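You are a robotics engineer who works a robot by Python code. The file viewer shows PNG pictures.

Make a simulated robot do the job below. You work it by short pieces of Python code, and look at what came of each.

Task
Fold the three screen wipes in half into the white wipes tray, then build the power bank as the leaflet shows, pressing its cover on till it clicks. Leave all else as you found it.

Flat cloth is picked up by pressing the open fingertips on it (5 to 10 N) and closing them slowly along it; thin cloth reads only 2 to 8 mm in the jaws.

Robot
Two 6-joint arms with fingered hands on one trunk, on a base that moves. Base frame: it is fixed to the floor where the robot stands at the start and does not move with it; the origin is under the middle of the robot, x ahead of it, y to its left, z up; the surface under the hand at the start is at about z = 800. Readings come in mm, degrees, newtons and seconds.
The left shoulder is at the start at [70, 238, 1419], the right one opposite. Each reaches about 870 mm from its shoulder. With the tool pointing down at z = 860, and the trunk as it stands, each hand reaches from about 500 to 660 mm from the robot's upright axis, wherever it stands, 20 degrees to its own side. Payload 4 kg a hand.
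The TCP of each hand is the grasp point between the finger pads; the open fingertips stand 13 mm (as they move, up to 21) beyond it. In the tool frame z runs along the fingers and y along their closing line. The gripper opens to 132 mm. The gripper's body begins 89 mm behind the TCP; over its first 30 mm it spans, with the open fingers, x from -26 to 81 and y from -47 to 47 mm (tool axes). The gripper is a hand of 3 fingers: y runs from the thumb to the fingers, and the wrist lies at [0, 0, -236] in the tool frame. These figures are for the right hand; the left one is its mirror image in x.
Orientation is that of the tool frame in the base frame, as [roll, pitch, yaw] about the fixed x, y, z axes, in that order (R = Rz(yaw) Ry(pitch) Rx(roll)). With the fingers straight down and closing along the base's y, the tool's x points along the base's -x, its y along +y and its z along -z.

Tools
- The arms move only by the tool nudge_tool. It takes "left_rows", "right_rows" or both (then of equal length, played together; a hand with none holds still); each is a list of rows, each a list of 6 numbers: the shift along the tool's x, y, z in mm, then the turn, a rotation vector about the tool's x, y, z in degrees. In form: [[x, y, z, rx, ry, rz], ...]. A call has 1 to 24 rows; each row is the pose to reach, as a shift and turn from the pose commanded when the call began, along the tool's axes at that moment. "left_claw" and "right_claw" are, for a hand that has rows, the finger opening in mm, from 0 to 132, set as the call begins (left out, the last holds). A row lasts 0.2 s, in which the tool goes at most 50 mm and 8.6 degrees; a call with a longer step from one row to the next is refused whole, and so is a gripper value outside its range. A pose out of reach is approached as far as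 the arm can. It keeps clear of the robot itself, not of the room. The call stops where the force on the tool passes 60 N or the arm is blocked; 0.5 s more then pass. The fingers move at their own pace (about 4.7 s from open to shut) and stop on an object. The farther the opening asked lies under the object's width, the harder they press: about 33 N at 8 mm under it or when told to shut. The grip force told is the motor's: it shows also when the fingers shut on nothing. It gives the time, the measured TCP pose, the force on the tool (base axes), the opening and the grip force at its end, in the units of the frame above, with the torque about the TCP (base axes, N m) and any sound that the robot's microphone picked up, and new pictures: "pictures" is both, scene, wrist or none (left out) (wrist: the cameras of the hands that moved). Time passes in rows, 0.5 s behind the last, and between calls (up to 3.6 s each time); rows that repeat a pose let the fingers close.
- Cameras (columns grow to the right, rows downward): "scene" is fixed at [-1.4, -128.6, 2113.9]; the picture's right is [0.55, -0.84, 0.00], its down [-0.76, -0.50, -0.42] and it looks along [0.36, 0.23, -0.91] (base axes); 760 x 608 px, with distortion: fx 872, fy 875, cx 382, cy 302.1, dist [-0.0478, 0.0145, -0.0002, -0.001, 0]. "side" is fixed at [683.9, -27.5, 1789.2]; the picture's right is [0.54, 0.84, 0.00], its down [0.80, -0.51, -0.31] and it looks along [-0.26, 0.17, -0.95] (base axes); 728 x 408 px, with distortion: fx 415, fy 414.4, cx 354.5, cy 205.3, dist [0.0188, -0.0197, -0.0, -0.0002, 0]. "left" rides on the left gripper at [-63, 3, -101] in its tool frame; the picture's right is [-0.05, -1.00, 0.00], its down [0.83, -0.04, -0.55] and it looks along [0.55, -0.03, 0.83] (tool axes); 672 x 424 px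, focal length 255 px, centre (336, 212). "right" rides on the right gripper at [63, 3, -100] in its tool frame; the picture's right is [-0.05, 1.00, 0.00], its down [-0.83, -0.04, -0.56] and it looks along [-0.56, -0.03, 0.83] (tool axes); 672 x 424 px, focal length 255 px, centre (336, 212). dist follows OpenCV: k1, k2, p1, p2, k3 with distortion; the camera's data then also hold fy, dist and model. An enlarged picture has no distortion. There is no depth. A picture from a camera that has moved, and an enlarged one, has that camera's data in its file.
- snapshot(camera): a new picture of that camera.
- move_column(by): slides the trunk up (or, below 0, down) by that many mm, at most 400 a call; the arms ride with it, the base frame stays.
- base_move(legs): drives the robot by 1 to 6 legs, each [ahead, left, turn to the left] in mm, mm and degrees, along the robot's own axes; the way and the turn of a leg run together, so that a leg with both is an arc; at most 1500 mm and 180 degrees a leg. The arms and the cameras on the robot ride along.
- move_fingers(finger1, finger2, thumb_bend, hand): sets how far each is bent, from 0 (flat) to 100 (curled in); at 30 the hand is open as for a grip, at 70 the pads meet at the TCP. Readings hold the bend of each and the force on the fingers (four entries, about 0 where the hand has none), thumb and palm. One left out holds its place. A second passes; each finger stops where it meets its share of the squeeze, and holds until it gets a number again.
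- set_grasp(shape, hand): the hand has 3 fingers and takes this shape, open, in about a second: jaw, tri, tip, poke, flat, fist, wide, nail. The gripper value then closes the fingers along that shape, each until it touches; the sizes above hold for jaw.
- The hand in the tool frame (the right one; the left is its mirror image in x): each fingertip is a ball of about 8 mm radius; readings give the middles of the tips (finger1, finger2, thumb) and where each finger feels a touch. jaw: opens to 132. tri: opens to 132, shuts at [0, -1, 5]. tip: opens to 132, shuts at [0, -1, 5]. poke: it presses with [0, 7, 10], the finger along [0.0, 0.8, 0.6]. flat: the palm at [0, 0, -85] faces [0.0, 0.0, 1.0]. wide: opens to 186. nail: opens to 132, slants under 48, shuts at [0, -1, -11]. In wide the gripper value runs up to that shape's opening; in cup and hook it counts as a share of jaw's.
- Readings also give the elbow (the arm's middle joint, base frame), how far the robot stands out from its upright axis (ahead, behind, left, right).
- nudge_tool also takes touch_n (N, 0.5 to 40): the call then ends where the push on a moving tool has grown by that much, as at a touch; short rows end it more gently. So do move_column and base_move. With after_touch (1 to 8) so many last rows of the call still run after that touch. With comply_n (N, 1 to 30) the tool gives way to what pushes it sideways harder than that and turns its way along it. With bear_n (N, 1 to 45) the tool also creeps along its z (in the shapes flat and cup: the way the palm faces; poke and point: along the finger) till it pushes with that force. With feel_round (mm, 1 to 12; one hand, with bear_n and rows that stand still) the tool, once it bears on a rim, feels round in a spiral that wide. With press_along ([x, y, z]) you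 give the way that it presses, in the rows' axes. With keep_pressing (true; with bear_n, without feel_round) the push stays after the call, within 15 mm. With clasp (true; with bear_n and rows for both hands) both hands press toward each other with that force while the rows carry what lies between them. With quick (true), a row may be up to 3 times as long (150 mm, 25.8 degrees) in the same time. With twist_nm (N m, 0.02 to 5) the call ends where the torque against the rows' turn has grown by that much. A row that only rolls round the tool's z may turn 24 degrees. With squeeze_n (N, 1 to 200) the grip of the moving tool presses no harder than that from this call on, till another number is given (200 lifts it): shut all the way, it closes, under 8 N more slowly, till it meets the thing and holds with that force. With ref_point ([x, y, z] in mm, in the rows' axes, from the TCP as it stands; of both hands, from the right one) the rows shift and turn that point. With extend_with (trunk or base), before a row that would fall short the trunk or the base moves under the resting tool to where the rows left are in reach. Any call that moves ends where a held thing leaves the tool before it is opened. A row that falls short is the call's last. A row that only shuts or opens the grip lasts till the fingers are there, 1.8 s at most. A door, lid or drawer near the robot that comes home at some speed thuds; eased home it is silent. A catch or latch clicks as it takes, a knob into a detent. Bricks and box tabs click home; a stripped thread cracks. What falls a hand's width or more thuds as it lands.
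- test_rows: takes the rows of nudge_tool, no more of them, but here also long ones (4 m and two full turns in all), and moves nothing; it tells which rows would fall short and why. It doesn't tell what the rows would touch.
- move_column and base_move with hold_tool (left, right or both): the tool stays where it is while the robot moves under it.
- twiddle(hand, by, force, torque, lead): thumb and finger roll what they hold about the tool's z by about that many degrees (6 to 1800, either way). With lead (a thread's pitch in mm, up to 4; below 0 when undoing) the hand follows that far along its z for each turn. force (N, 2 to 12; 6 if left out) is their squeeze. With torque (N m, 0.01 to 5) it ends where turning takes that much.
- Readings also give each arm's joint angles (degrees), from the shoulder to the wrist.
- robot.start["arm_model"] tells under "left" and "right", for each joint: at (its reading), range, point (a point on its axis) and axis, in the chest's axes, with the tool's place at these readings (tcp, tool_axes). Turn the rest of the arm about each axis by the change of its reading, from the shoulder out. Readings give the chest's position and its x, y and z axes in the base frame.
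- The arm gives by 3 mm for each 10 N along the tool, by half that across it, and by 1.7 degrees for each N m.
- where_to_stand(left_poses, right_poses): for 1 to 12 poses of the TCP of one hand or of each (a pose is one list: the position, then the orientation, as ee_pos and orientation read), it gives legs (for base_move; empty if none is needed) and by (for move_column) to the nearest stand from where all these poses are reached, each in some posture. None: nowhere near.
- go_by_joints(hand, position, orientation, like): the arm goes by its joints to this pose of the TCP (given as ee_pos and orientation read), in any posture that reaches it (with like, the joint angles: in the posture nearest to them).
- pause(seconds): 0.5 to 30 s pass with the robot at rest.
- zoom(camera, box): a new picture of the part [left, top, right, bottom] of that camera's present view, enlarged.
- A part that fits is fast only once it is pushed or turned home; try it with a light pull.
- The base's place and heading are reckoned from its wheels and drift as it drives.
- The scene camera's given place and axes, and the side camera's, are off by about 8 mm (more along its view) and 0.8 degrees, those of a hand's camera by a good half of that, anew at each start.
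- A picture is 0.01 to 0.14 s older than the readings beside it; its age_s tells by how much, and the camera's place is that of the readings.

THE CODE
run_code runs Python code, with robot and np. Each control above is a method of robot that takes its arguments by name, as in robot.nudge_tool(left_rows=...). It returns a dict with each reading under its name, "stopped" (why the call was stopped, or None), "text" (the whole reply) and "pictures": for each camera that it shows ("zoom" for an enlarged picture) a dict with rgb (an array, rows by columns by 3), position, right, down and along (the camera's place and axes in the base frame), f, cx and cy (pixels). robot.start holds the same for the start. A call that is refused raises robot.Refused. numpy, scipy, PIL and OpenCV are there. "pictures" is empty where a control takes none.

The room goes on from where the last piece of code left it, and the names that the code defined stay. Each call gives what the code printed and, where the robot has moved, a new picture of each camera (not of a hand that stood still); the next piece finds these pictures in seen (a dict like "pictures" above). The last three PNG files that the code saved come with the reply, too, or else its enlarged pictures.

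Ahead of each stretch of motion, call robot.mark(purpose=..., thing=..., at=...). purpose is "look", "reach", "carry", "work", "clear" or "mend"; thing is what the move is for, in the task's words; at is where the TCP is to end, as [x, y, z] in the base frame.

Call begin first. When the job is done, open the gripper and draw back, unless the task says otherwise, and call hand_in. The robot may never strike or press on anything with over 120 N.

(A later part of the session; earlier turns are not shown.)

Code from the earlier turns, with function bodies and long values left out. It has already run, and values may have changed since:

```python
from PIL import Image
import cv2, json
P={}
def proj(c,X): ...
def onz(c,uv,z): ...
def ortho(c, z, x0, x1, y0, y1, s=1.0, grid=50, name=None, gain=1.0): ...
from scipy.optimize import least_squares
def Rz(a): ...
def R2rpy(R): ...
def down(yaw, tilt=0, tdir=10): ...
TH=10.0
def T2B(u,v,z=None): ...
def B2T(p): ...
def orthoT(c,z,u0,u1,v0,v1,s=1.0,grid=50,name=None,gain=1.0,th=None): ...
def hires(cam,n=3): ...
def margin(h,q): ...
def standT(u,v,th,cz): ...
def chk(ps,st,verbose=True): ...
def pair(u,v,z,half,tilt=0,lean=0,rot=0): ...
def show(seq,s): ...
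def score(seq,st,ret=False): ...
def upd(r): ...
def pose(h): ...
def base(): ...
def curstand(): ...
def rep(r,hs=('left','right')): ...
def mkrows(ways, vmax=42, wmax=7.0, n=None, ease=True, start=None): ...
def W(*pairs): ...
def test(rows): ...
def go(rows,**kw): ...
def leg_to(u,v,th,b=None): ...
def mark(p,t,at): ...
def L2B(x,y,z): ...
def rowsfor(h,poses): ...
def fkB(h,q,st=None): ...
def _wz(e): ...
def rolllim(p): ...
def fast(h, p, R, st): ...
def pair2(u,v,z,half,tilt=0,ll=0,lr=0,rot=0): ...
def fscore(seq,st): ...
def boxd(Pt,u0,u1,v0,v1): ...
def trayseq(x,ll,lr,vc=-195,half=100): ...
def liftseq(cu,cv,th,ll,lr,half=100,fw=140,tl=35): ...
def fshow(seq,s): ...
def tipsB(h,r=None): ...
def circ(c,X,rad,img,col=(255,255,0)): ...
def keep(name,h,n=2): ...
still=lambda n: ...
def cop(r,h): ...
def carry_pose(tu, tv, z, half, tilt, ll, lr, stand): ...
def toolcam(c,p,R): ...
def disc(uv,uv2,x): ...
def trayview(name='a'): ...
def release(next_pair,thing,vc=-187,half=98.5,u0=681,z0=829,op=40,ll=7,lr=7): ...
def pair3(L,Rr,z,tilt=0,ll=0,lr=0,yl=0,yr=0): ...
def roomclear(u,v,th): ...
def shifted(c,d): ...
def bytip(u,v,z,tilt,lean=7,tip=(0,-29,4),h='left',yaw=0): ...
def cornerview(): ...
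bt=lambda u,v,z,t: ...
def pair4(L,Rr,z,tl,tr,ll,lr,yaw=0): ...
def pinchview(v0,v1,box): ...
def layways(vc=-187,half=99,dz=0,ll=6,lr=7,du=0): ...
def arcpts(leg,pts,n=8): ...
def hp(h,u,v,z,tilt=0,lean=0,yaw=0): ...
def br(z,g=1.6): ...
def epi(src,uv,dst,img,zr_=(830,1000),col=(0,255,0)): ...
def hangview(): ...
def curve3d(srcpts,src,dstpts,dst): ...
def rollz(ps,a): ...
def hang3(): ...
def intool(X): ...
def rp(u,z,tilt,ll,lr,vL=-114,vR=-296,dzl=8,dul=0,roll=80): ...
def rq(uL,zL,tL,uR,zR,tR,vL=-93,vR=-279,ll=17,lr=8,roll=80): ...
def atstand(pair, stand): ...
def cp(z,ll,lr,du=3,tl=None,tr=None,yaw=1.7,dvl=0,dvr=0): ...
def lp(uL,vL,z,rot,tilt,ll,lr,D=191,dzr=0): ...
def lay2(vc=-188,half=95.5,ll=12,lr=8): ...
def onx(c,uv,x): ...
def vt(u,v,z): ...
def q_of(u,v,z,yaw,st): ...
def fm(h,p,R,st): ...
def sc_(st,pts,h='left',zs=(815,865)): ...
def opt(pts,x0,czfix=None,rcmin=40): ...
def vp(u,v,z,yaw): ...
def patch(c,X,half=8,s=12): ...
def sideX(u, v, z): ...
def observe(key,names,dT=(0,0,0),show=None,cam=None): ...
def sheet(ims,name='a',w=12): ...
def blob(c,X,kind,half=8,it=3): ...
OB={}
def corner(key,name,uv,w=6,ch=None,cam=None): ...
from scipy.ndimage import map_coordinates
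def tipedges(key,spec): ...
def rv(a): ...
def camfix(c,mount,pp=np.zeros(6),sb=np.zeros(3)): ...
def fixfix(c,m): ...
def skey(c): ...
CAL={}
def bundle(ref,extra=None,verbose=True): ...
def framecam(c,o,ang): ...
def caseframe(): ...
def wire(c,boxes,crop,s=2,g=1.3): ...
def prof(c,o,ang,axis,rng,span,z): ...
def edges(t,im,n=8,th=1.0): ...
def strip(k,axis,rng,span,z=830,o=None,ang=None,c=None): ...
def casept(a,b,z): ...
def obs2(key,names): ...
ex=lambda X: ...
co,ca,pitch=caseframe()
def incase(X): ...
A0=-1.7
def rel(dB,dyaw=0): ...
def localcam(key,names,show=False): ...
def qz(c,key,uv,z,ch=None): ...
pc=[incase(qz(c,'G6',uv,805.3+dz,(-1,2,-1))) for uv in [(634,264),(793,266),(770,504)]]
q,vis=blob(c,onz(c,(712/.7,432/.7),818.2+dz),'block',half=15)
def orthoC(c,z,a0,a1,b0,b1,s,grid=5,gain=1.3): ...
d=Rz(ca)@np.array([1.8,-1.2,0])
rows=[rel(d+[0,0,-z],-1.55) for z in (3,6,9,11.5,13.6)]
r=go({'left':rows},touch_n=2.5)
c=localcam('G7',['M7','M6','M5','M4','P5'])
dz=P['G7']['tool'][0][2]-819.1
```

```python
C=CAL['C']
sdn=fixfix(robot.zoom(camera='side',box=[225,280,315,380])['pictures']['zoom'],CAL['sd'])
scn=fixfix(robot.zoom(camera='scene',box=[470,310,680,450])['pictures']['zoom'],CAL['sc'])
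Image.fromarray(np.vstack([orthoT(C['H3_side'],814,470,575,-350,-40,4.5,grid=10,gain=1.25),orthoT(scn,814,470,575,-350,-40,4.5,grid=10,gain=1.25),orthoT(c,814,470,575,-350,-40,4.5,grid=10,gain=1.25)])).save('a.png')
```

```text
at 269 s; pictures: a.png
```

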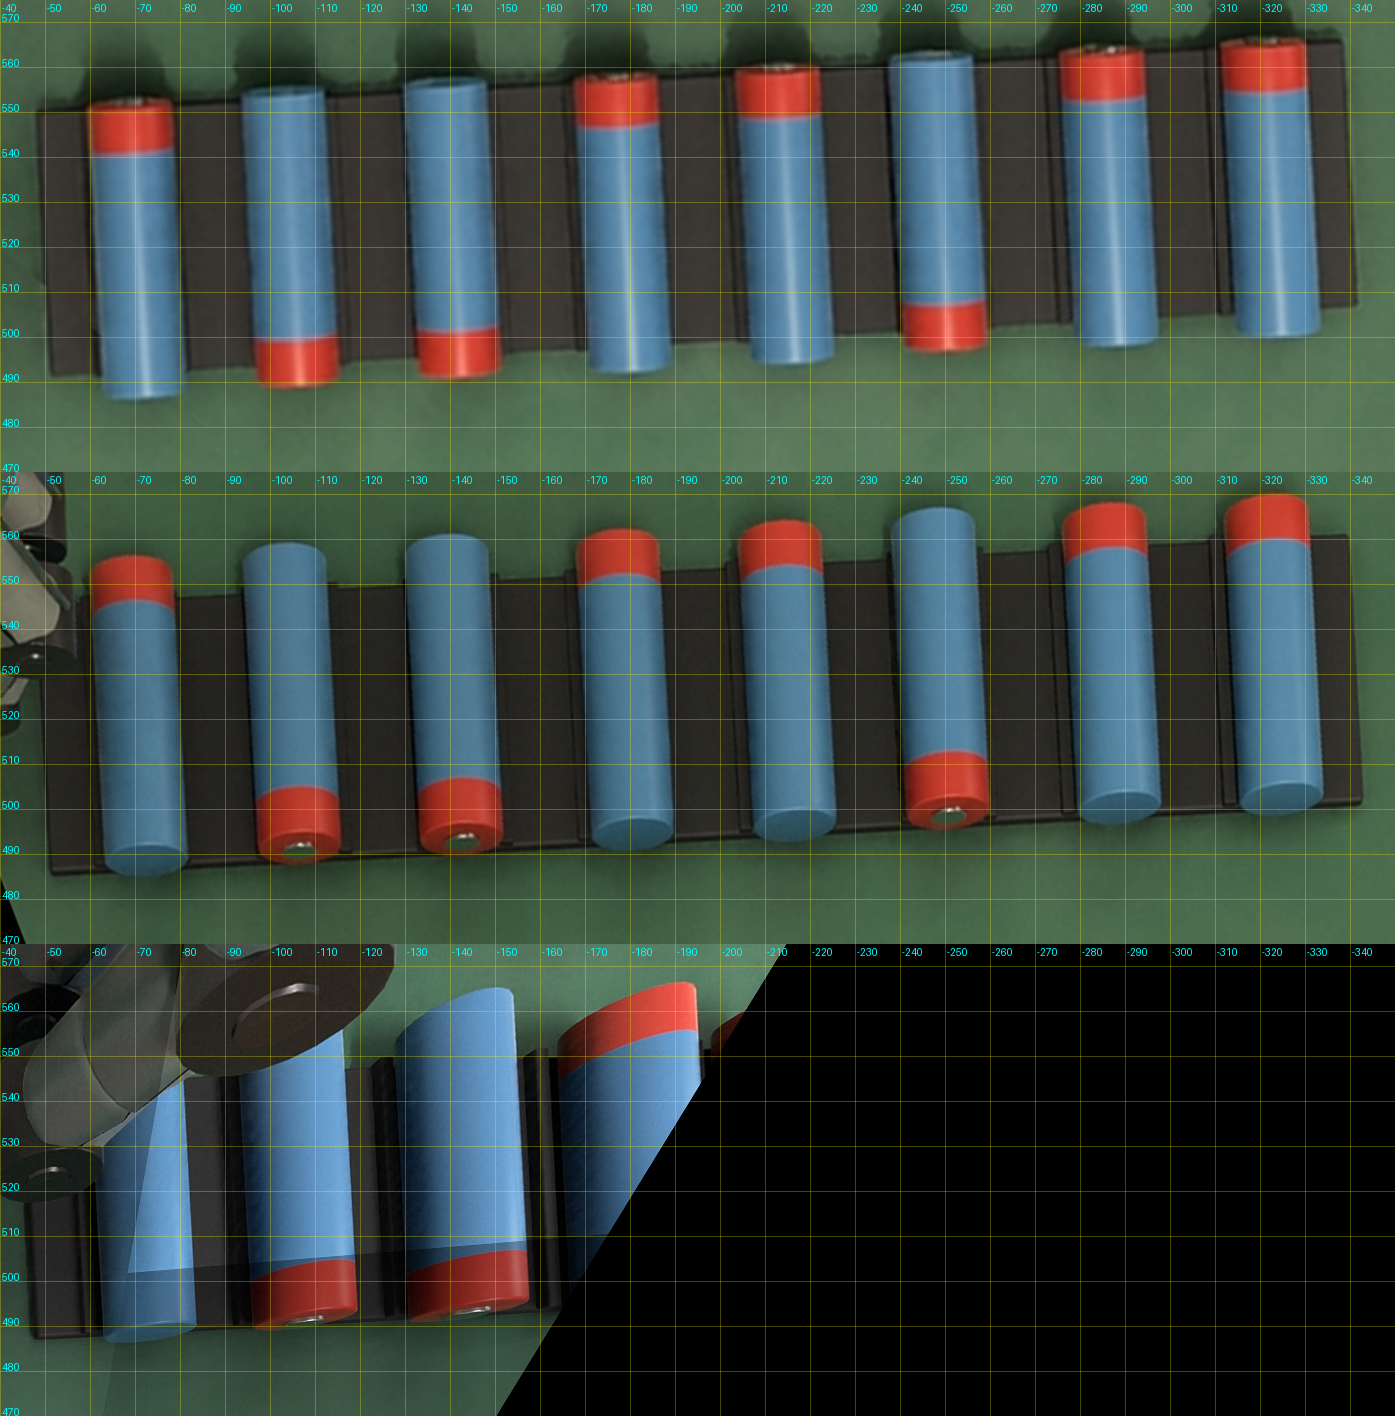

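```python
CM=dict(r=9.15,L=64.0,Lr=10.5)
def cmaps(c):
    if '_m' not in c:
        f=cv2.GaussianBlur(c['rgb'].astype(np.float32),(0,0),0.8); R_,G_,B_=f[...,0],f[...,1],f[...,2]
        c['_m']=(np.clip((B_-R_)/(B_+R_+12),-0.25,0.25),np.clip((R_-G_)/(R_+G_+12),0,0.45))
    return c['_m']
def cellsamples(c,x,M):
    # x: centre (3) of the body, azimuth of the + end, pitch
    o=np.array(x[:3]); az,pt=np.radians(x[3]),np.radians(x[4]); d=np.array([np.cos(az)*np.cos(pt),np.sin(az)*np.cos(pt),np.sin(pt)])
    w=np.array(c['position'])-o; e1=w-d*(w@d); D=np.linalg.norm(e1); e1/=D; e2=np.cross(d,e1); ph=np.arccos(M['r']/D); r=M['r']; L=M['L']; pts=[];tan=[];out=[];typ=[]
    rad=lambda a:np.cos(a)*e1+np.sin(a)*e2
    for s in (1,-1):
        for t in np.linspace(-L/2+3,L/2-M['Lr']-2,16): pts.append(o+d*t+r*rad(s*ph)); tan.append(d); out.append(s*e2); typ.append(0)
    for a in np.linspace(-0.7,0.7,11)*ph:
        tg=-np.sin(a)*e1+np.cos(a)*e2
        pts.append(o+d*(L/2-M['Lr'])+r*rad(a)); tan.append(tg); out.append(d); typ.append(1)
        for s,ty in ((-1,2),(1,3)):
            away=(w@d)*s<L/2   # the end face is turned away: its upper arc is the outline
            if away: pts.append(o+s*d*(L/2-0.15)+(r-0.15)*rad(a)); tan.append(tg)
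            else: pts.append(o+s*d*(L/2-0.15)+(r-0.15)*rad(a+np.pi)); tan.append(tg)
            out.append(s*d); typ.append(ty if (away or s<0) else 4)
    pts=np.array(pts); u=proj(c,pts); tt=proj(c,pts+0.1*np.array(tan))-u; n=np.c_[-tt[:,1],tt[:,0]]; n/=np.linalg.norm(n,axis=1)[:,None]+1e-9
    oo=proj(c,pts+0.1*np.array(out))-u; n*=np.sign((n*oo).sum(1))[:,None]
    sc=c['f']/np.linalg.norm(pts-np.array(c['position']),axis=1)
    return u,n,np.array(typ),sc
def fitcell(cams,x0,free=(0,1,3),mfree=(),show=False,sr=(3.0,1.5,0.8)):
    x=np.array(x0,float); M=dict(CM)
    for rng in sr:
        obs=[]
        for c in cams:
            bl,rd=cmaps(c); u,n,ty,sc=cellsamples(c,x,M); H,Wd=bl.shape; q=[];ok=[]
            for i in range(len(u)):
                s=np.arange(-rng*sc[i]-2,rng*sc[i]+2.01,0.25); p=u[i]+s[:,None]*n[i]
                if ty[i]==4 or p.min()<1 or p[:,0].max()>Wd-2 or p[:,1].max()>H-2: q.append(u[i]); ok.append(False); continue
                m=map_coordinates(rd if ty[i]==3 else bl,[p[:,1],p[:,0]],order=1)
                if ty[i] in(0,2): m=np.clip(m,0.03,0.25)
                g=-np.gradient(cv2.GaussianBlur(m[None],(0,0),3)[0]); j=np.argmax(g); amp=m[max(0,j-12)]-m[min(len(m)-1,j+12)]
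                q.append(p[j]); ok.append(amp>(0.09 if ty[i] in(0,2) else 0.2) and 2<j<len(m)-3)
            obs.append((np.array(q),np.array(ok)))
        def f(p):
            xx=x.copy(); xx[list(free)]=p[:len(free)]; MM=dict(M); MM.update(zip(mfree,p[len(free):])); out=[]
            for c,(q,ok) in zip(cams,obs):
                u,n,ty,sc=cellsamples(c,xx,MM); out.append((((u-q)*n).sum(1)/sc)[ok])
            return np.concatenate(out+[0.01*(p-p0)])
        p0=np.r_[x[list(free)],[M[k] for k in mfree]]
        s=least_squares(f,p0,loss='cauchy',f_scale=0.25,diff_step=1e-5); x[list(free)]=s.x[:len(free)]; M.update(zip(mfree,s.x[len(free):]))
    info=[]; ims=[]
    for c,(q,ok) in zip(cams,obs):
        u,n,ty,sc=cellsamples(c,x,M); e=((u-q)*n).sum(1)/sc
        info.append([(int((ok&(ty==t)).sum()),round(float(np.median(e[ok&(ty==t)])),2) if (ok&(ty==t)).any() else None) for t in range(4)])
        if show:
            x0_,y0_=np.clip(u.min(0)-25,0,None).astype(int); x1_,y1_=(u.max(0)+25).astype(int); k=500/(y1_-y0_)
            im=cv2.resize(br({'rgb':c['rgb'][y0_:y1_,x0_:x1_]},1.2),None,fx=k,fy=k,interpolation=cv2.INTER_CUBIC)
            for a,b_,o_ in zip(u,q,ok):
                cv2.circle(im,tuple(np.round((a-[x0_,y0_]+.5)*k).astype(int)),2,(255,255,0) if o_ else (255,0,255),-1)
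            ims.append(np.pad(im,((0,max(0,505-im.shape[0])),(0,0),(0,0)))[:505])
    return x,M,info,ims
SG=[1,-1,-1,1,1,-1,1,1]
g6=camfix(P['G6'],CAL['m']); g6l=localcam('G6',['M7','M6','M5','M4']); 
V0=[-70.3,-104.2,-140.2,-178,-214,-248.2,-286.2,-322.2]
CELL=[]
for i in range(8):
    x0=np.r_[T2B(520.4+1.9*i-0.5*SG[i],V0[i],816),TH+3+(0 if SG[i]>0 else 180),0]
    cams=[C['H3_side'],C['H3_scene'],scn]+([g6l,C['G0']] if i<3 else [])
    x,M,info,ims=fitcell(cams,x0,free=(0,1,2,3),mfree=('r','L','Lr'),show=(i==2)); CELL.append(x)
    print(i,B2T(x[:3]).round(2).tolist(),round(x[3]-TH,2),{k:round(v,2) for k,v in M.items()})
    if i==2: print(info); Image.fromarray(np.hstack(ims)[:,:1990]).save('a.png')
```

```text
mark offsets (case axes) [[1.16, 0.33], [1.14, 0.39], [1.14, 0.45], [1.1, 0.52]]
0 [520.04, -70.88, 815.06] 3.08 {'r': np.float64(9.41), 'L': np.float64(64.32), 'Lr': np.float64(10.46)}
1 [523.12, -104.76, 814.89] 182.93 {'r': np.float64(9.42), 'L': np.float64(64.81), 'Lr': np.float64(10.59)}
2 [525.06, -140.57, 815.2] 183.14 {'r': np.float64(9.45), 'L': np.float64(64.62), 'Lr': np.float64(10.24)}
[[(32, -0.0), (11, 0.42), (11, -0.77), (11, 0.01)], [(30, -0.21), (11, 0.01), (11, 0.01), (0, None)], [(30, -0.16), (11, 0.03), (11, 0.14), (0, None)], [(32, 0.03), (11, -0.1), (11, 0.62), (0, None)], [(32, 0.08), (2, 0.93), (11, -0.1), (0, None)]]
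3 [525.84, -178.82, 814.98] 3.31 {'r': np.float64(9.51), 'L': np.float64(64.29), 'Lr': np.float64(10.51)}
4 [527.8, -214.84, 814.94] 3.02 {'r': np.float64(9.55), 'L': np.float64(64.26), 'Lr': np.float64(10.5)}
5 [530.9, -248.85, 814.44] 183.07 {'r': np.float64(9.54), 'L': np.float64(64.9), 'Lr': np.float64(10.7)}
6 [531.75, -286.83, 814.83] 3.29 {'r': np.float64(9.6), 'L': np.float64(64.19), 'Lr': np.float64(10.52)}
7 [533.71, -322.79, 814.74] 3.04 {'r': np.float64(9.6), 'L': np.float64(64.23), 'Lr': np.float64(10.55)}
at 269 s; pictures: a.png
```

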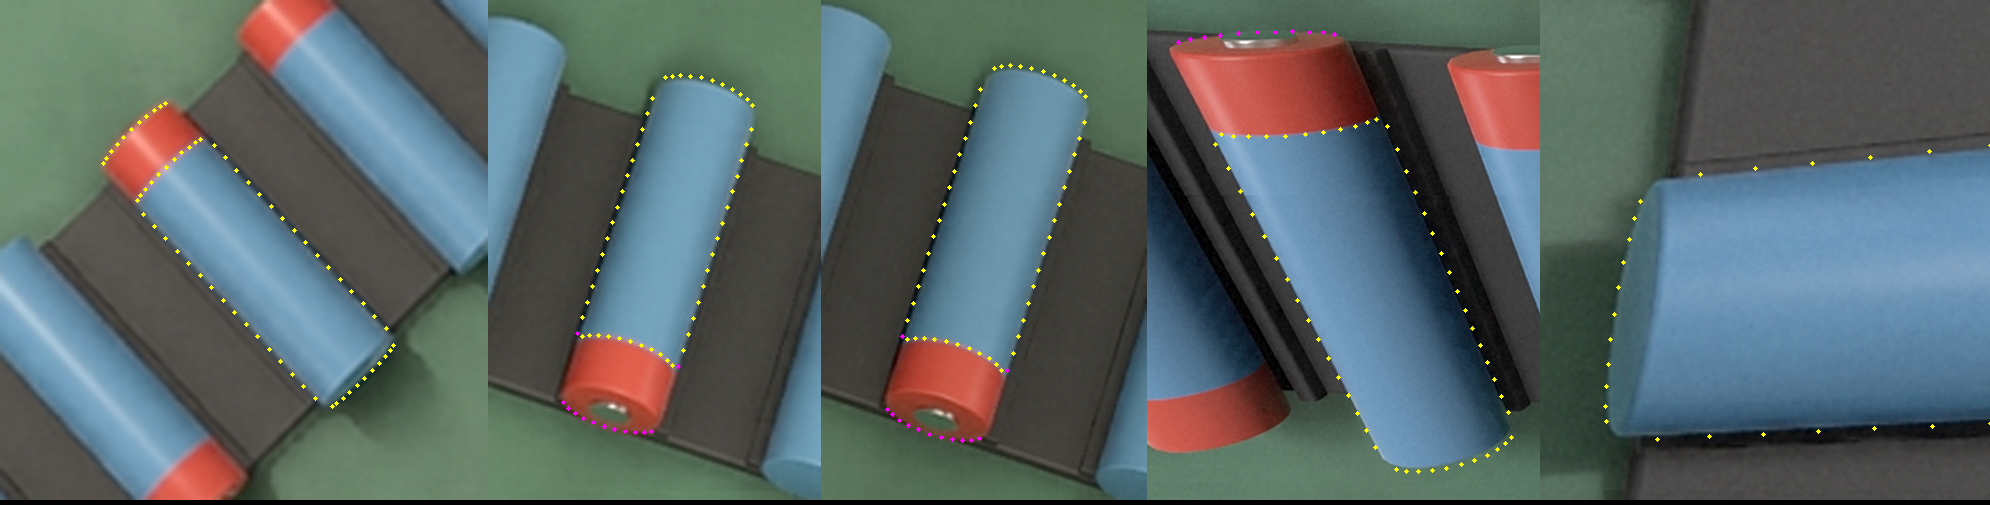

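```python
CM.update(r=9.3,L=64.2,Lr=10.5)
d=Rz(ca)@np.array([0.2,-0.7,0])
r=go({'left':[rel(d)]})
mark('clear','power bank board',pose('left')[0]+[0,0,10])
r=go({'left':[rel([0,0,0.5]),rel([0,0,1])]},left_claw=22.5)
p,R=pose('left')
def cellc(x): return np.array(x[:3])+0.5*np.array([np.cos(np.radians(x[3])),np.sin(np.radians(x[3])),0])
OFF=Rz(ca)@np.array([1.15,0.3,0])
def pickpose(i,z,fam,dv=0,x=None,off=None):
    x=CELL[i] if x is None else x; off=OFF if off is None else off
    q=cellc(x)+off+T2B(0,dv,0); return (np.r_[q[:2],z],down(TH+3.1+(-90 if fam=='N' else 90)))
tg=pickpose(0,840,'N',1.0)
rows,ab=mkrows({'left':[(p+T2B(0,-4,9),R),(tg[0]+T2B(0,14,9),tg[1]),tg]},vmax=26); print(len(rows['left']))
mark('reach','power bank cell',pickpose(0,820.5,'N',1.0)[0])
r=go(rows)
c=keep('K0a','left',3); Image.fromarray(cv2.resize(br(c,1.3),None,fx=0.7,fy=0.7,interpolation=cv2.INTER_AREA)).save('a.png')
def intool(X,key=None):
    p,R=pose('left') if key is None else P[key]['tool']; return R.T@(np.array(X)-p)
c=camfix(c,CAL['m']); x,M,info,ims=fitcell([c],CELL[0]+np.r_[OFF,0,0],show=True); print(B2T(x[:3]-CELL[0][:3]),x[3]-TH,info,intool(cellc(x)))
Image.fromarray(ims[0]).save('b.png')
```

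```text
t 269.4 stopped None base [-54.4, -246.4, -10.0] chest z 1299.5
  left pos [517.6, 81.5, 840.2] T [523.9  -9.6 840.2] ori [179.9, 0.2, 12.2] F [0.0, -0.1, 0.1] w 13.9 g 10.1 ff [3.9, 4.4, 0.0, 0.1, 8.3, 0.0] q [18.8, 27.4, 0.0, 82.1, 26.6, -101.8, -71.7]
  | left joints allow a turn about the tool's z of: [100.0, -240.0]
t 270.9 stopped None base [-54.4, -246.4, -10.0] chest z 1299.5
  left pos [516.9, 81.8, 841.7] T [523.3  -9.2 841.7] ori [179.9, 0.2, 12.2] F [-0.1, 0.1, 0.6] w 21.1 g 0.1 ff [0.0, 0.3, 0.0, 0.0, 0.1, 0.1] q [18.7, 27.6, 0.0, 82.5, 26.8, -102.0, -71.5]
  | left joints allow a turn about the tool's z of: [100.0, -240.0]
4
t 272.2 stopped None base [-54.4, -246.4, -10.0] chest z 1299.5
  left pos [525.4, 22.0, 839.8] T [521.2 -69.6 839.8] ori [-179.9, -0.3, 13.0] F [0.0, -0.1, 0.3] w 22.8 g 0.0 ff [0.1, 0.1, 0.1, 0.1, 0.0, 0.1] q [21.1, 18.4, 0.0, 83.0, 17.5, -104.1, -69.5]
  | left joints allow a turn about the tool's z of: [100.0, -240.0]
[1.2 0.4 0. ] 3.0829847172212066 [[(32, -0.03), (11, -0.17), (11, -0.01), (11, 0.12)]] [ 0.4  0.9 24.7]
at 272 s; pictures: scene, left, side, a.png, b.png
```

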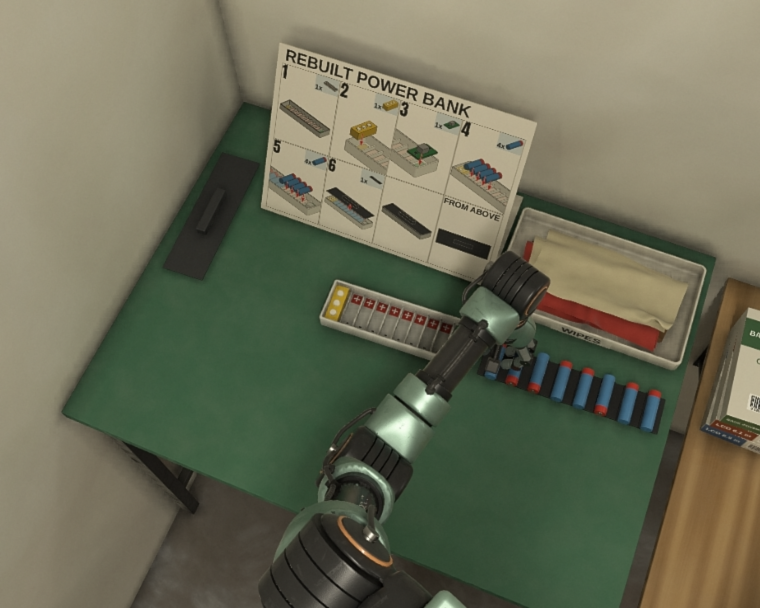

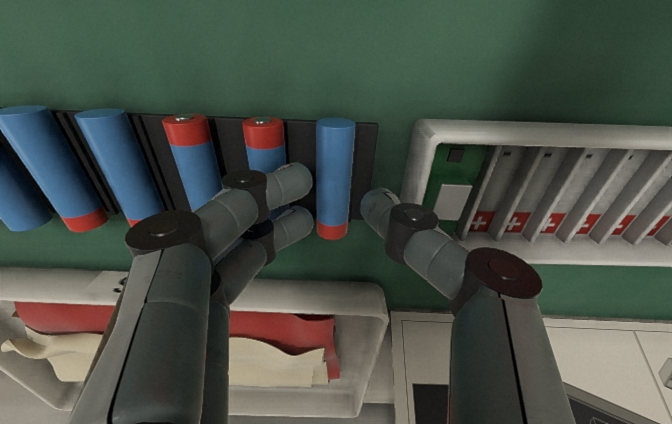

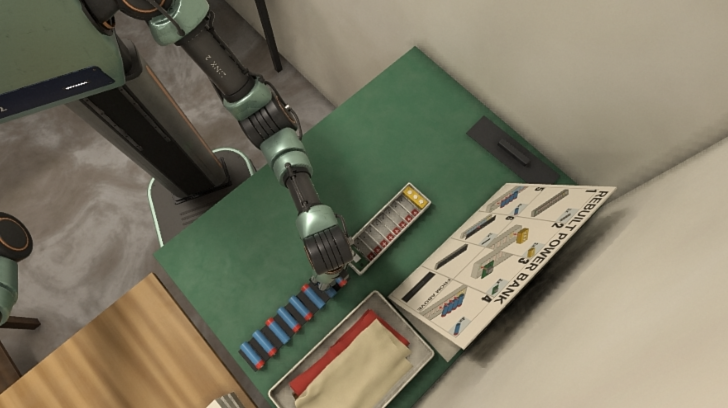

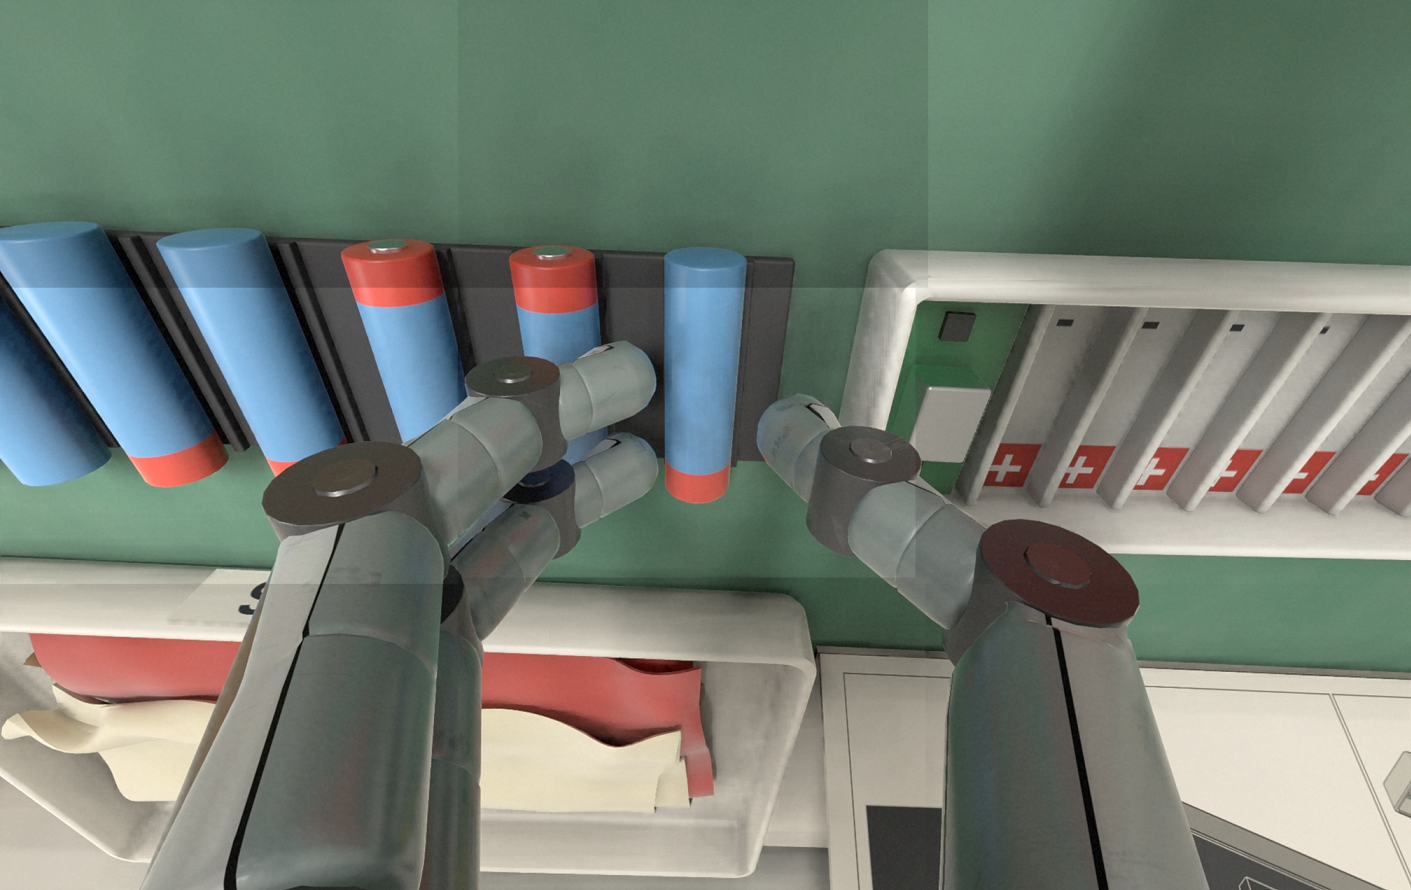

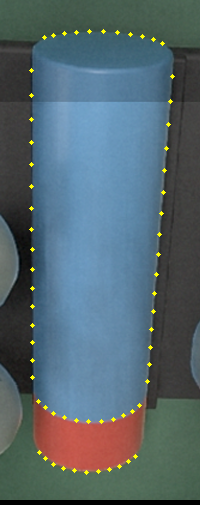

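```python
def descend_pick(dx,dy,dyaw=0,zt=820.5):
    p,R=pose('left'); h=p[2]-zt; d=R@np.array([dx,dy,0]); d[2]=0
    n=max(3,int(np.ceil(h/4.8))); rows=[rel(d+[0,0,-h*(k+1)/n],dyaw) for k in range(n)]
    return go({'left':rows},touch_n=4)
r=descend_pick(0.3,0.4)
if not r['stopped']:
    r=go({'left':still(1)},left_claw=6,squeeze_n=10); print(r['left_fingertips'])
    c=keep('K0b','left',3); Image.fromarray(br({'rgb':c['rgb'][250:850,650:1400]},1.3)).save('a.png')
    c=camfix(c,CAL['m'])
    for fr in [(0,1,3),(0,1,2,3)]:
        x,M,info,ims=fitcell([c],CELL[0]+np.r_[OFF,0,0],free=fr,show=True); print(B2T(x[:3]-CELL[0][:3]),x[3]-TH,info,intool(cellc(x)))
```

```text
t 274.1 stopped stopped in row 5 (left hand): the force on the tool changed by as much as was asked; the commanded pose now lies on the row's line, as far along as the tool got base [-54.4, -246.4, -10.0] chest z 1299.4
  left pos [526.1, 22.1, 823.2] T [521.9 -69.6 823.2] ori [180.0, -0.3, 13.0] F [-0.6, 1.6, 1.8] w 22.4 g 0.1 ff [1.1, 1.2, 0.1, 0.1, 0.0, 0.0] q [20.8, 17.9, 0.0, 80.5, 16.9, -101.3, -70.2]
  | left joints allow a turn about the tool's z of: [100.0, -240.0]
  | stopped in row 5 (left hand): the force on the tool changed by as much as was asked; the commanded pose now lies on the row's line, as far along as the tool got
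at 274 s; pictures: scene, left, side
```

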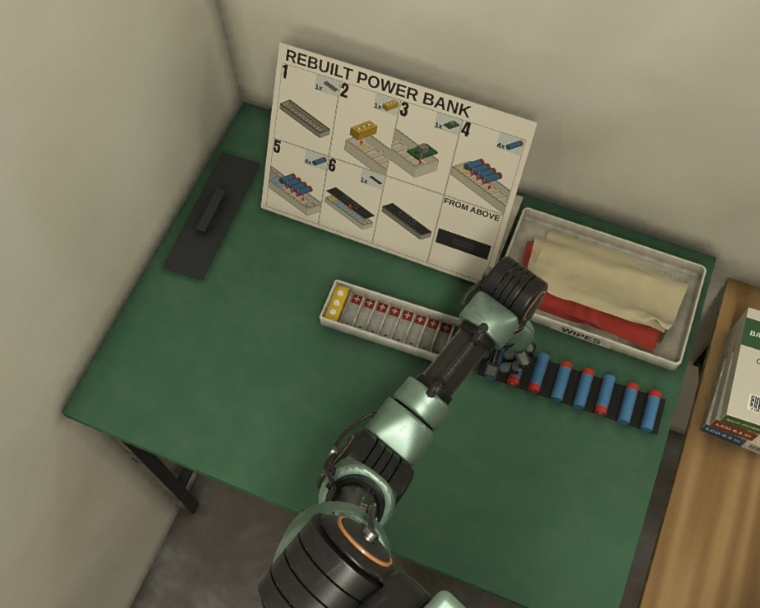

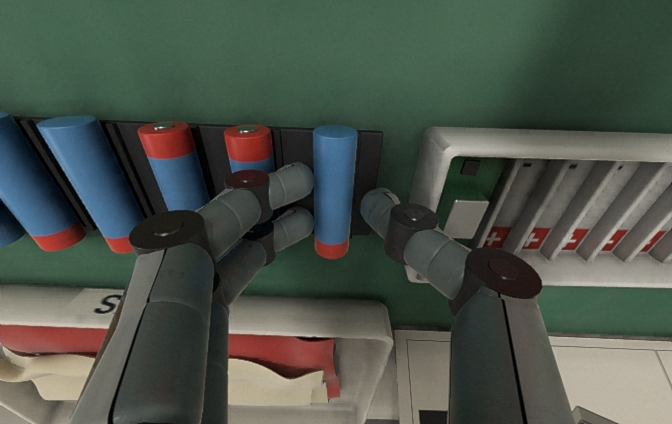

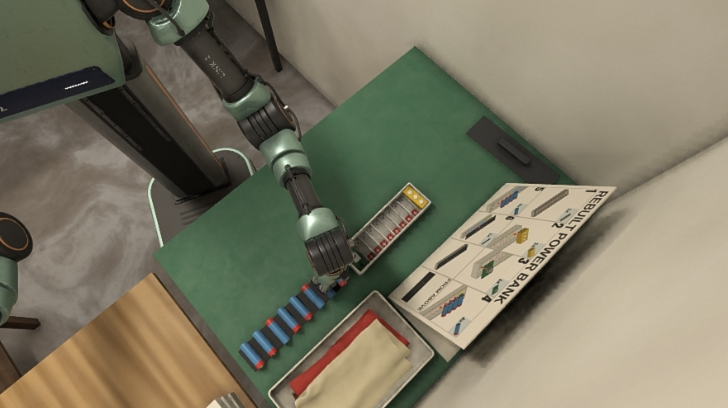

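```python
r=go({'left':[[0,-1.2,0.6,0,0,0],[0,-1.2,1.6,0,0,0],[0,-1.0,1.6,0,0,0]]},left_claw=6,squeeze_n=10); print(r['left_fingertips'])
c=keep('K0b','left',3); Image.fromarray(br({'rgb':c['rgb'][250:850,650:1400]},1.3)).save('a.png')
c=camfix(c,CAL['m'])
for fr in [(0,1,3),(0,1,2,3)]:
    x,M,info,ims=fitcell([c],CELL[0]+np.r_[OFF,0,0],free=fr,show=True); print(B2T(x[:3]-CELL[0][:3]),x[3]-TH,info,intool(cellc(x)))
```

```text
t 275.7 stopped None base [-54.4, -246.4, -10.0] chest z 1299.5
  left pos [526.2, 22.0, 821.9] T [522.  -69.7 821.9] ori [180.0, -0.2, 13.0] F [-0.2, -2.0, 3.1] w 14.5 g 9.7 ff [5.5, 4.1, 0.0, 0.0, 8.0, 0.0] q [20.8, 17.9, 0.0, 80.2, 16.9, -101.1, -70.3]
  | left joints allow a turn about the tool's z of: [100.0, -240.0]
[[-12.1, 14.1, 4.8], [11.9, 13.5, 3.9], [0.0, -14.5, 2.7]]
[1.  2.2 0. ] 2.6805925047337134 [[(20, 0.14), (11, -0.16), (11, -0.01), (11, 0.1)]] [-0.5 -1.1  6.8]
[1.  2.2 0. ] 2.67426912964134 [[(20, 0.14), (11, -0.15), (11, 0.0), (11, 0.09)]] [-0.5 -1.1  6.8]
at 276 s; pictures: scene, left, side, a.png
```

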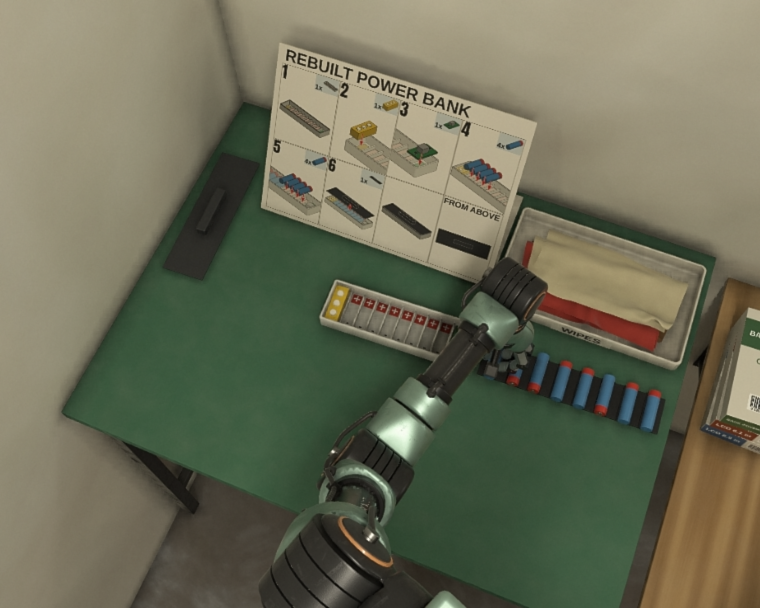

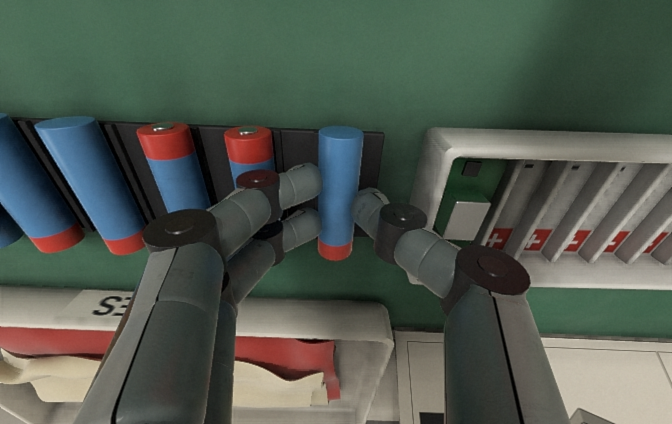

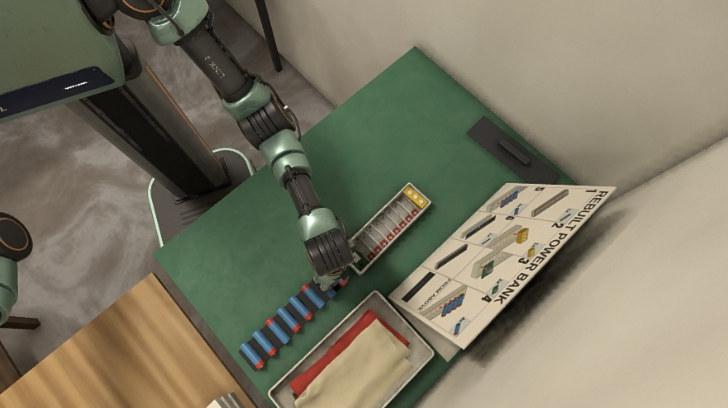

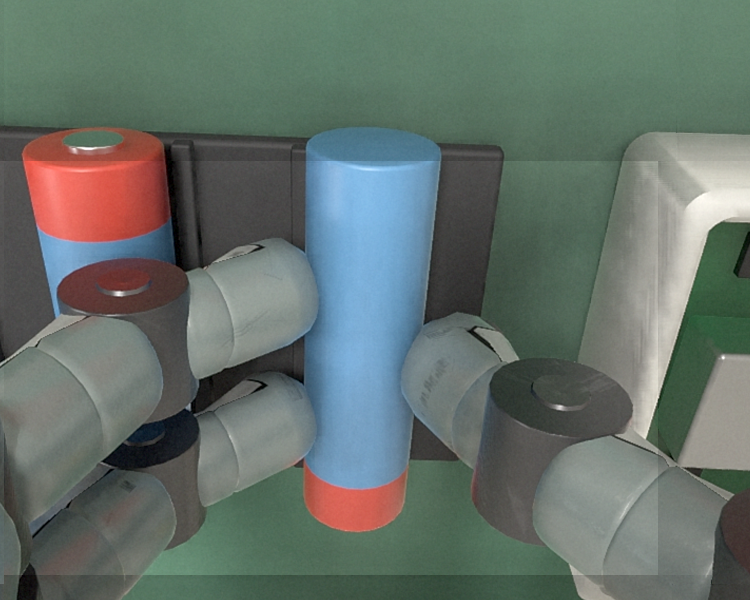

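```python
HELD={}
def note_held(x,key):
    p,R=P[key]['tool']; az=np.radians(x[3]); HELD.update(o=R.T@(np.array(x[:3])-p),d=R.T@np.array([np.cos(az),np.sin(az),0]))
def held_x():
    p,R=pose('left'); d=R@HELD['d']; return np.r_[p+R@HELD['o'],np.degrees(np.arctan2(d[1],d[0])),np.degrees(np.arcsin(d[2]))]
def slotb(k): return (3.5-k)*pitch
def placepose(k,z,off):
    d=HELD['d']; # yaw so that the + end points along +a
    R0=down(0); d0=R0@d; yaw=ca-np.degrees(np.arctan2(d0[1],d0[0])); R=down(yaw)
    q=casept(A0,slotb(k),0)+off-R@(HELD['o']+0.5*d); return (np.r_[q[:2],z],R)
def check_slot(key,k):
    keep(key,'left',3)
    names=['M%d'%j for j in range(k+1,min(8,k+4))]
    c=localcam(key,names) if names else None
    return c
note_held(x,'K0b')
p,R=pose('left'); tg=placepose(0,851,np.zeros(3))
rows,ab=mkrows({'left':[(p+[0,0,28],R),(p+T2B(0,45,40),R),(tg[0]+T2B(0,-25,9),tg[1]),tg]},vmax=42); print(len(rows['left']))
mark('carry','power bank cell',tg[0]-[0,0,13])
r=go(rows)
c=check_slot('K0c',0)
for fr in [(0,1,3),(0,1,2,3,4)]:
    x,M,info,ims=fitcell([c],held_x(),free=fr,show=True); print(incase(cellc(x)),x[3]-ca,x[4],info)
print('want',A0,slotb(0))
Image.fromarray(br({'rgb':c['rgb'][250:850,650:1400]},1.3)).save('a.png')
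```

```text
8
t 277.8 stopped None base [-54.4, -246.4, -10.0] chest z 1299.5
  left pos [472.8, 264.3, 848.9] T [511.5 178.2 848.9] ori [-180.0, -0.1, 13.5] F [-0.1, -0.1, -0.2] w 14.5 g 10.1 ff [3.9, 3.5, 0.0, 0.1, 7.5, 0.0] q [7.9, 53.7, 0.0, 73.7, 53.0, -87.8, -79.8]
  | left joints allow a turn about the tool's z of: [90.0, -250.0]
mark offsets (case axes) [[0.13, 0.02], [0.17, 0.08], [0.19, 0.03]]
[ -0.6  79.  842.1] -0.5524665076863986 -0.09999838399816262 [[(21, 0.16), (11, 0.1), (11, 0.1), (11, 0.45)]]
[ -0.5  79.1 842. ] -0.10979030025984926 -1.514765023137603 [[(20, 0.26), (11, -0.08), (11, -0.03), (11, 0.04)]]
want -1.7 77.79515327820006
at 278 s; pictures: scene, left, side, a.png
```

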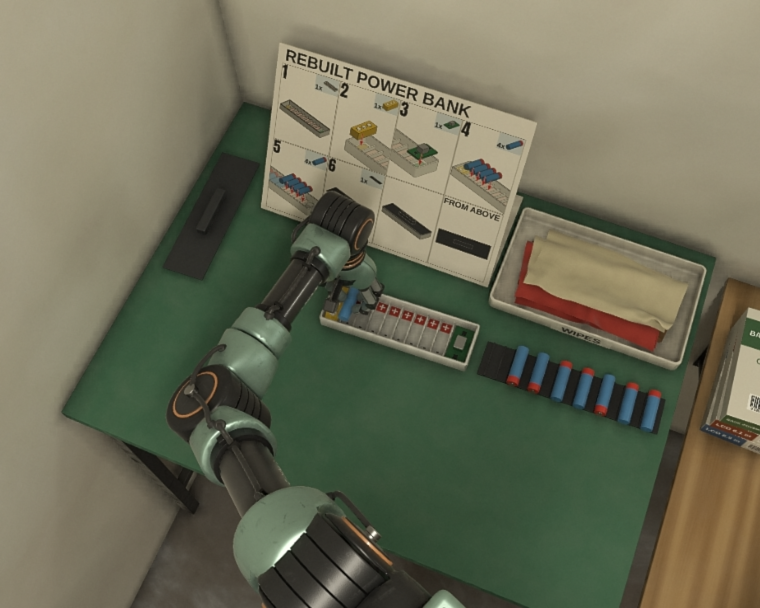

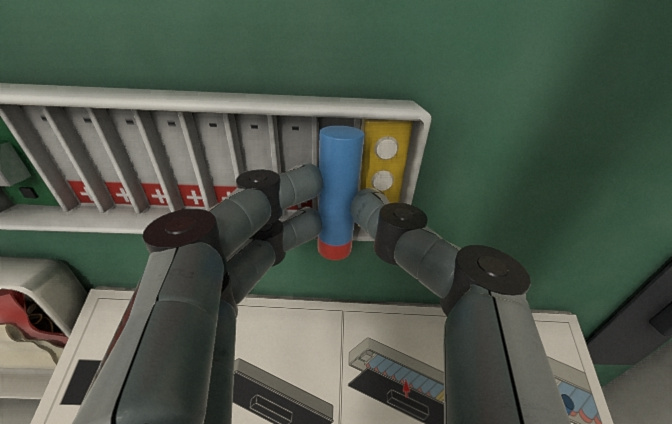

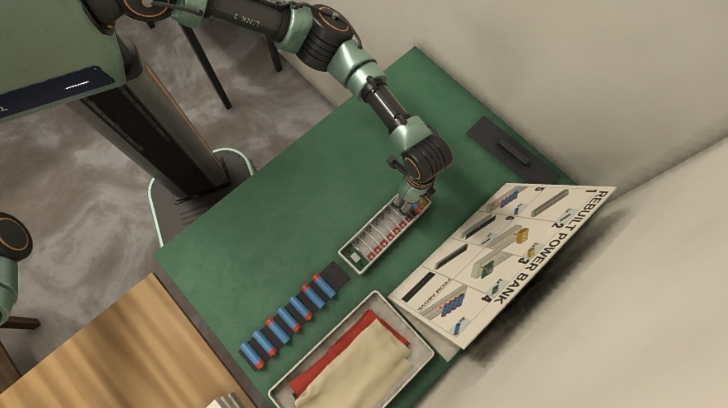

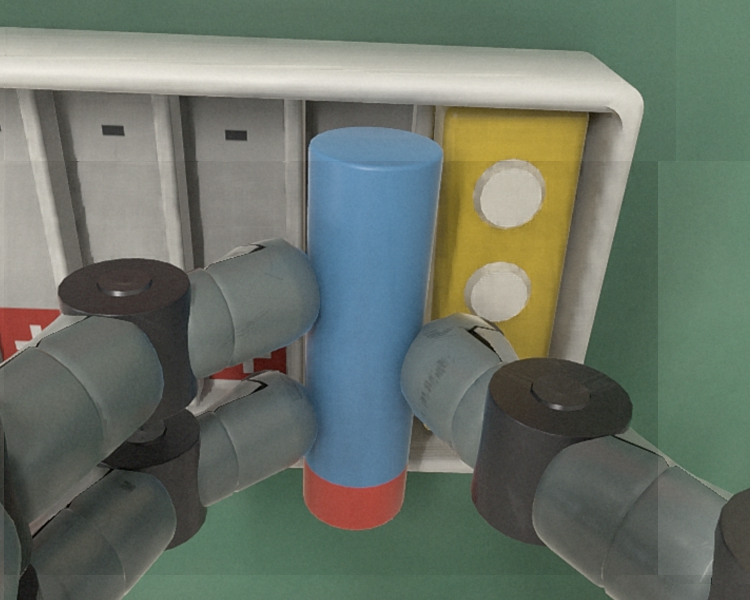

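```python
def descend_place(k,x,zt):
    e=np.array([A0,slotb(k)])-incase(cellc(x))[:2]; dyaw=-((x[3]-ca+90)%180-90)*0.8
    d=Rz(ca)@np.r_[e,0]; h=pose('left')[0][2]-zt; print('corr',e,dyaw,h)
    n=max(3,int(np.ceil((h-1)/3.2))); rows=[rel(d+[0,0,-1],dyaw)]+[rel(d+[0,0,-1-(h-1)*(j+1)/n],dyaw) for j in range(n)]
    return go({'left':rows},touch_n=2.5)
x,M,info,ims=fitcell([c],held_x())
r=descend_place(0,x,837.3)
c=check_slot('K0d',0); x,M,info,ims=fitcell([c],held_x()); print(incase(cellc(x)),x[3]-ca,info)
Image.fromarray(br({'rgb':c['rgb'][250:850,650:1400]},1.3)).save('a.png')
```

```text
corr [-1.1 -1.2] 0.44197320614912317 11.600000000000023
t 279.3 stopped None base [-54.4, -246.4, -10.0] chest z 1299.5
  left pos [471.4, 262.3, 837.0] T [509.8 176.5 837. ] ori [179.9, 0.0, 14.0] F [-0.2, -0.2, -0.3] w 14.5 g 10.5 ff [4.0, 3.5, 0.0, 0.0, 7.6, 0.0] q [7.8, 52.4, 0.0, 72.7, 51.8, -86.9, -79.9]
  | left joints allow a turn about the tool's z of: [90.0, -250.0]
mark offsets (case axes) [[-0.08, 0.11], [-0.06, 0.16], [-0.01, 0.15]]
[ -3.   77.4 830.2] 0.44828637368654967 [[(21, 0.51), (11, -0.23), (0, None), (11, 0.15)]]
at 279 s; pictures: scene, left, side, a.png
```

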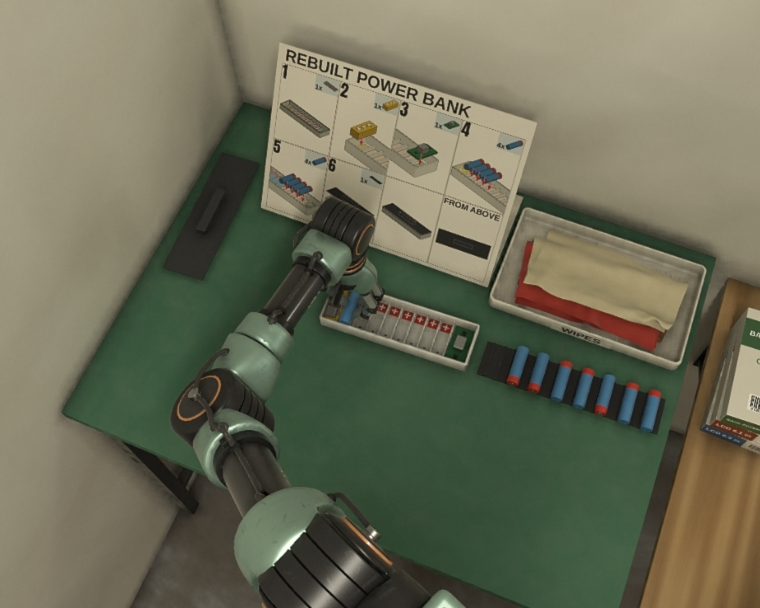

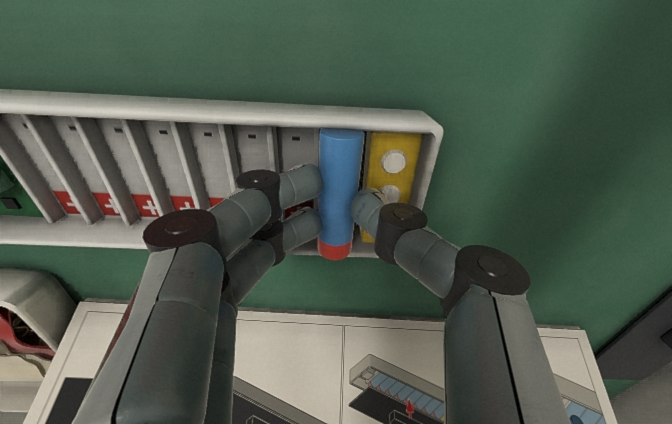

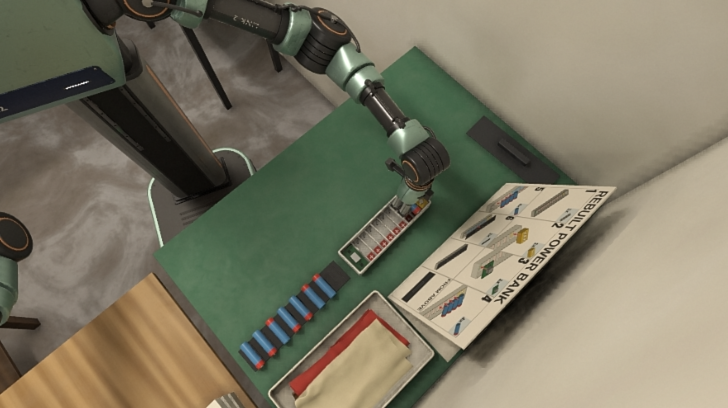

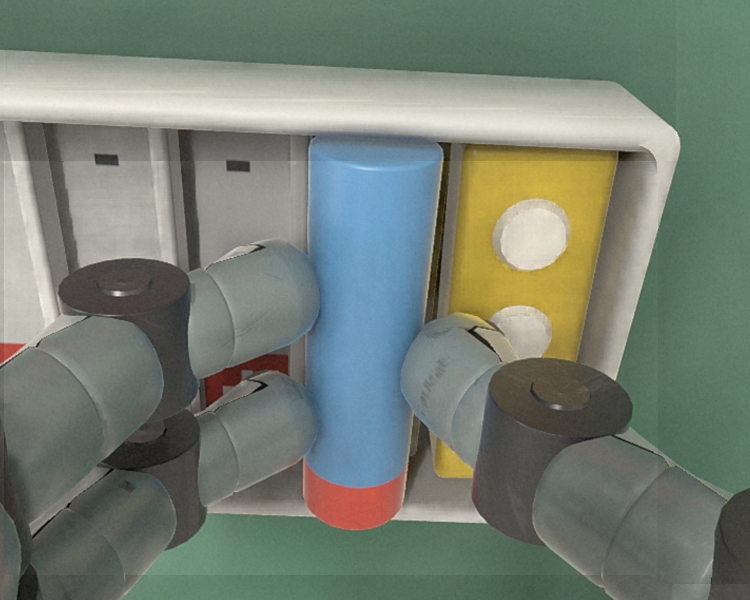

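```python
def release_and_go(i,fam,da=0,db=0,dv=0.9,off=None):
    p,R=pose('left'); d=Rz(ca)@np.array([da,db,0])
    mark('clear','power bank cell',p+[0,0,10])
    r=go({'left':[rel(d),rel(d)]},left_claw=22.5)
    p,R=pose('left'); tg=pickpose(i,840,fam,dv,off=off); D=tg[0]-p; D[2]=0; n=D/np.linalg.norm(D)
    rows,ab=mkrows({'left':[(p+n*6+[0,0,12],R),(p+D*0.5+[0,0,24],tg[1]),(tg[0]-n*14+[0,0,10],tg[1]),tg]},vmax=44); print(len(rows['left']))
    mark('reach','power bank cell',tg[0]-[0,0,18.5])
    r=go(rows); key='K%da'%i
    c=camfix(keep(key,'left',3),CAL['m']); x,M,info,ims=fitcell([c],CELL[i]+np.r_[OFF if off is None else off,0,0],show=True)
    print('cell-model',B2T(x[:3]-CELL[i][:3]),'yaw',round(x[3]-TH,2),info,'in tool',intool(cellc(x)))
    caseview(); return x
def caseview():
    a=fixfix(robot.zoom(camera='scene',box=[310,265,490,385])['pictures']['zoom'],CAL['sc']); b=fixfix(robot.zoom(camera='side',box=[325,175,445,280])['pictures']['zoom'],CAL['sd'])
    P['cv_sc']=a; P['cv_sd']=b
    Image.fromarray(np.vstack([orthoC(a,815,-50,50,-140,130,4.5,20,1.2),orthoC(b,815,-50,50,-140,130,4.5,20,1.2)])).save('c.png')
x=release_and_go(1,'N',da=0.6)
```

```text
t 281.1 stopped None base [-54.4, -246.4, -10.0] chest z 1299.5
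  left pos [472.1, 262.3, 838.1] T [510.5 176.3 838.1] ori [179.9, -0.1, 13.9] F [0.1, -0.3, 0.2] w 22.4 g 0.0 ff [0.0, 0.0, 0.0, 0.1, 0.0, 0.0] q [8.0, 52.4, 0.0, 72.7, 51.8, -87.0, -79.9]
  | left joints allow a turn about the tool's z of: [90.0, -250.0]
8
t 283.8 stopped None base [-54.4, -246.4, -10.0] chest z 1299.5
  left pos [535.3, -10.5, 839.8] T [ 525.3 -103.3  839.8] ori [-179.9, 0.1, 13.5] F [0.0, -0.3, 0.4] w 22.4 g 0.1 ff [0.1, 0.0, 0.1, 0.1, 0.0, 0.1] q [23.9, 13.4, 0.0, 80.4, 12.6, -104.5, -69.0]
  | left joints allow a turn about the tool's z of: [100.0, -240.0]
cell-model [ 1.4 -1.6  0. ] yaw 183.03 [[(32, -0.11), (11, -0.09), (11, -0.17), (0, None)]] in tool [-1.5  3.  24.9]
at 284 s; pictures: scene, left, side, c.png
```

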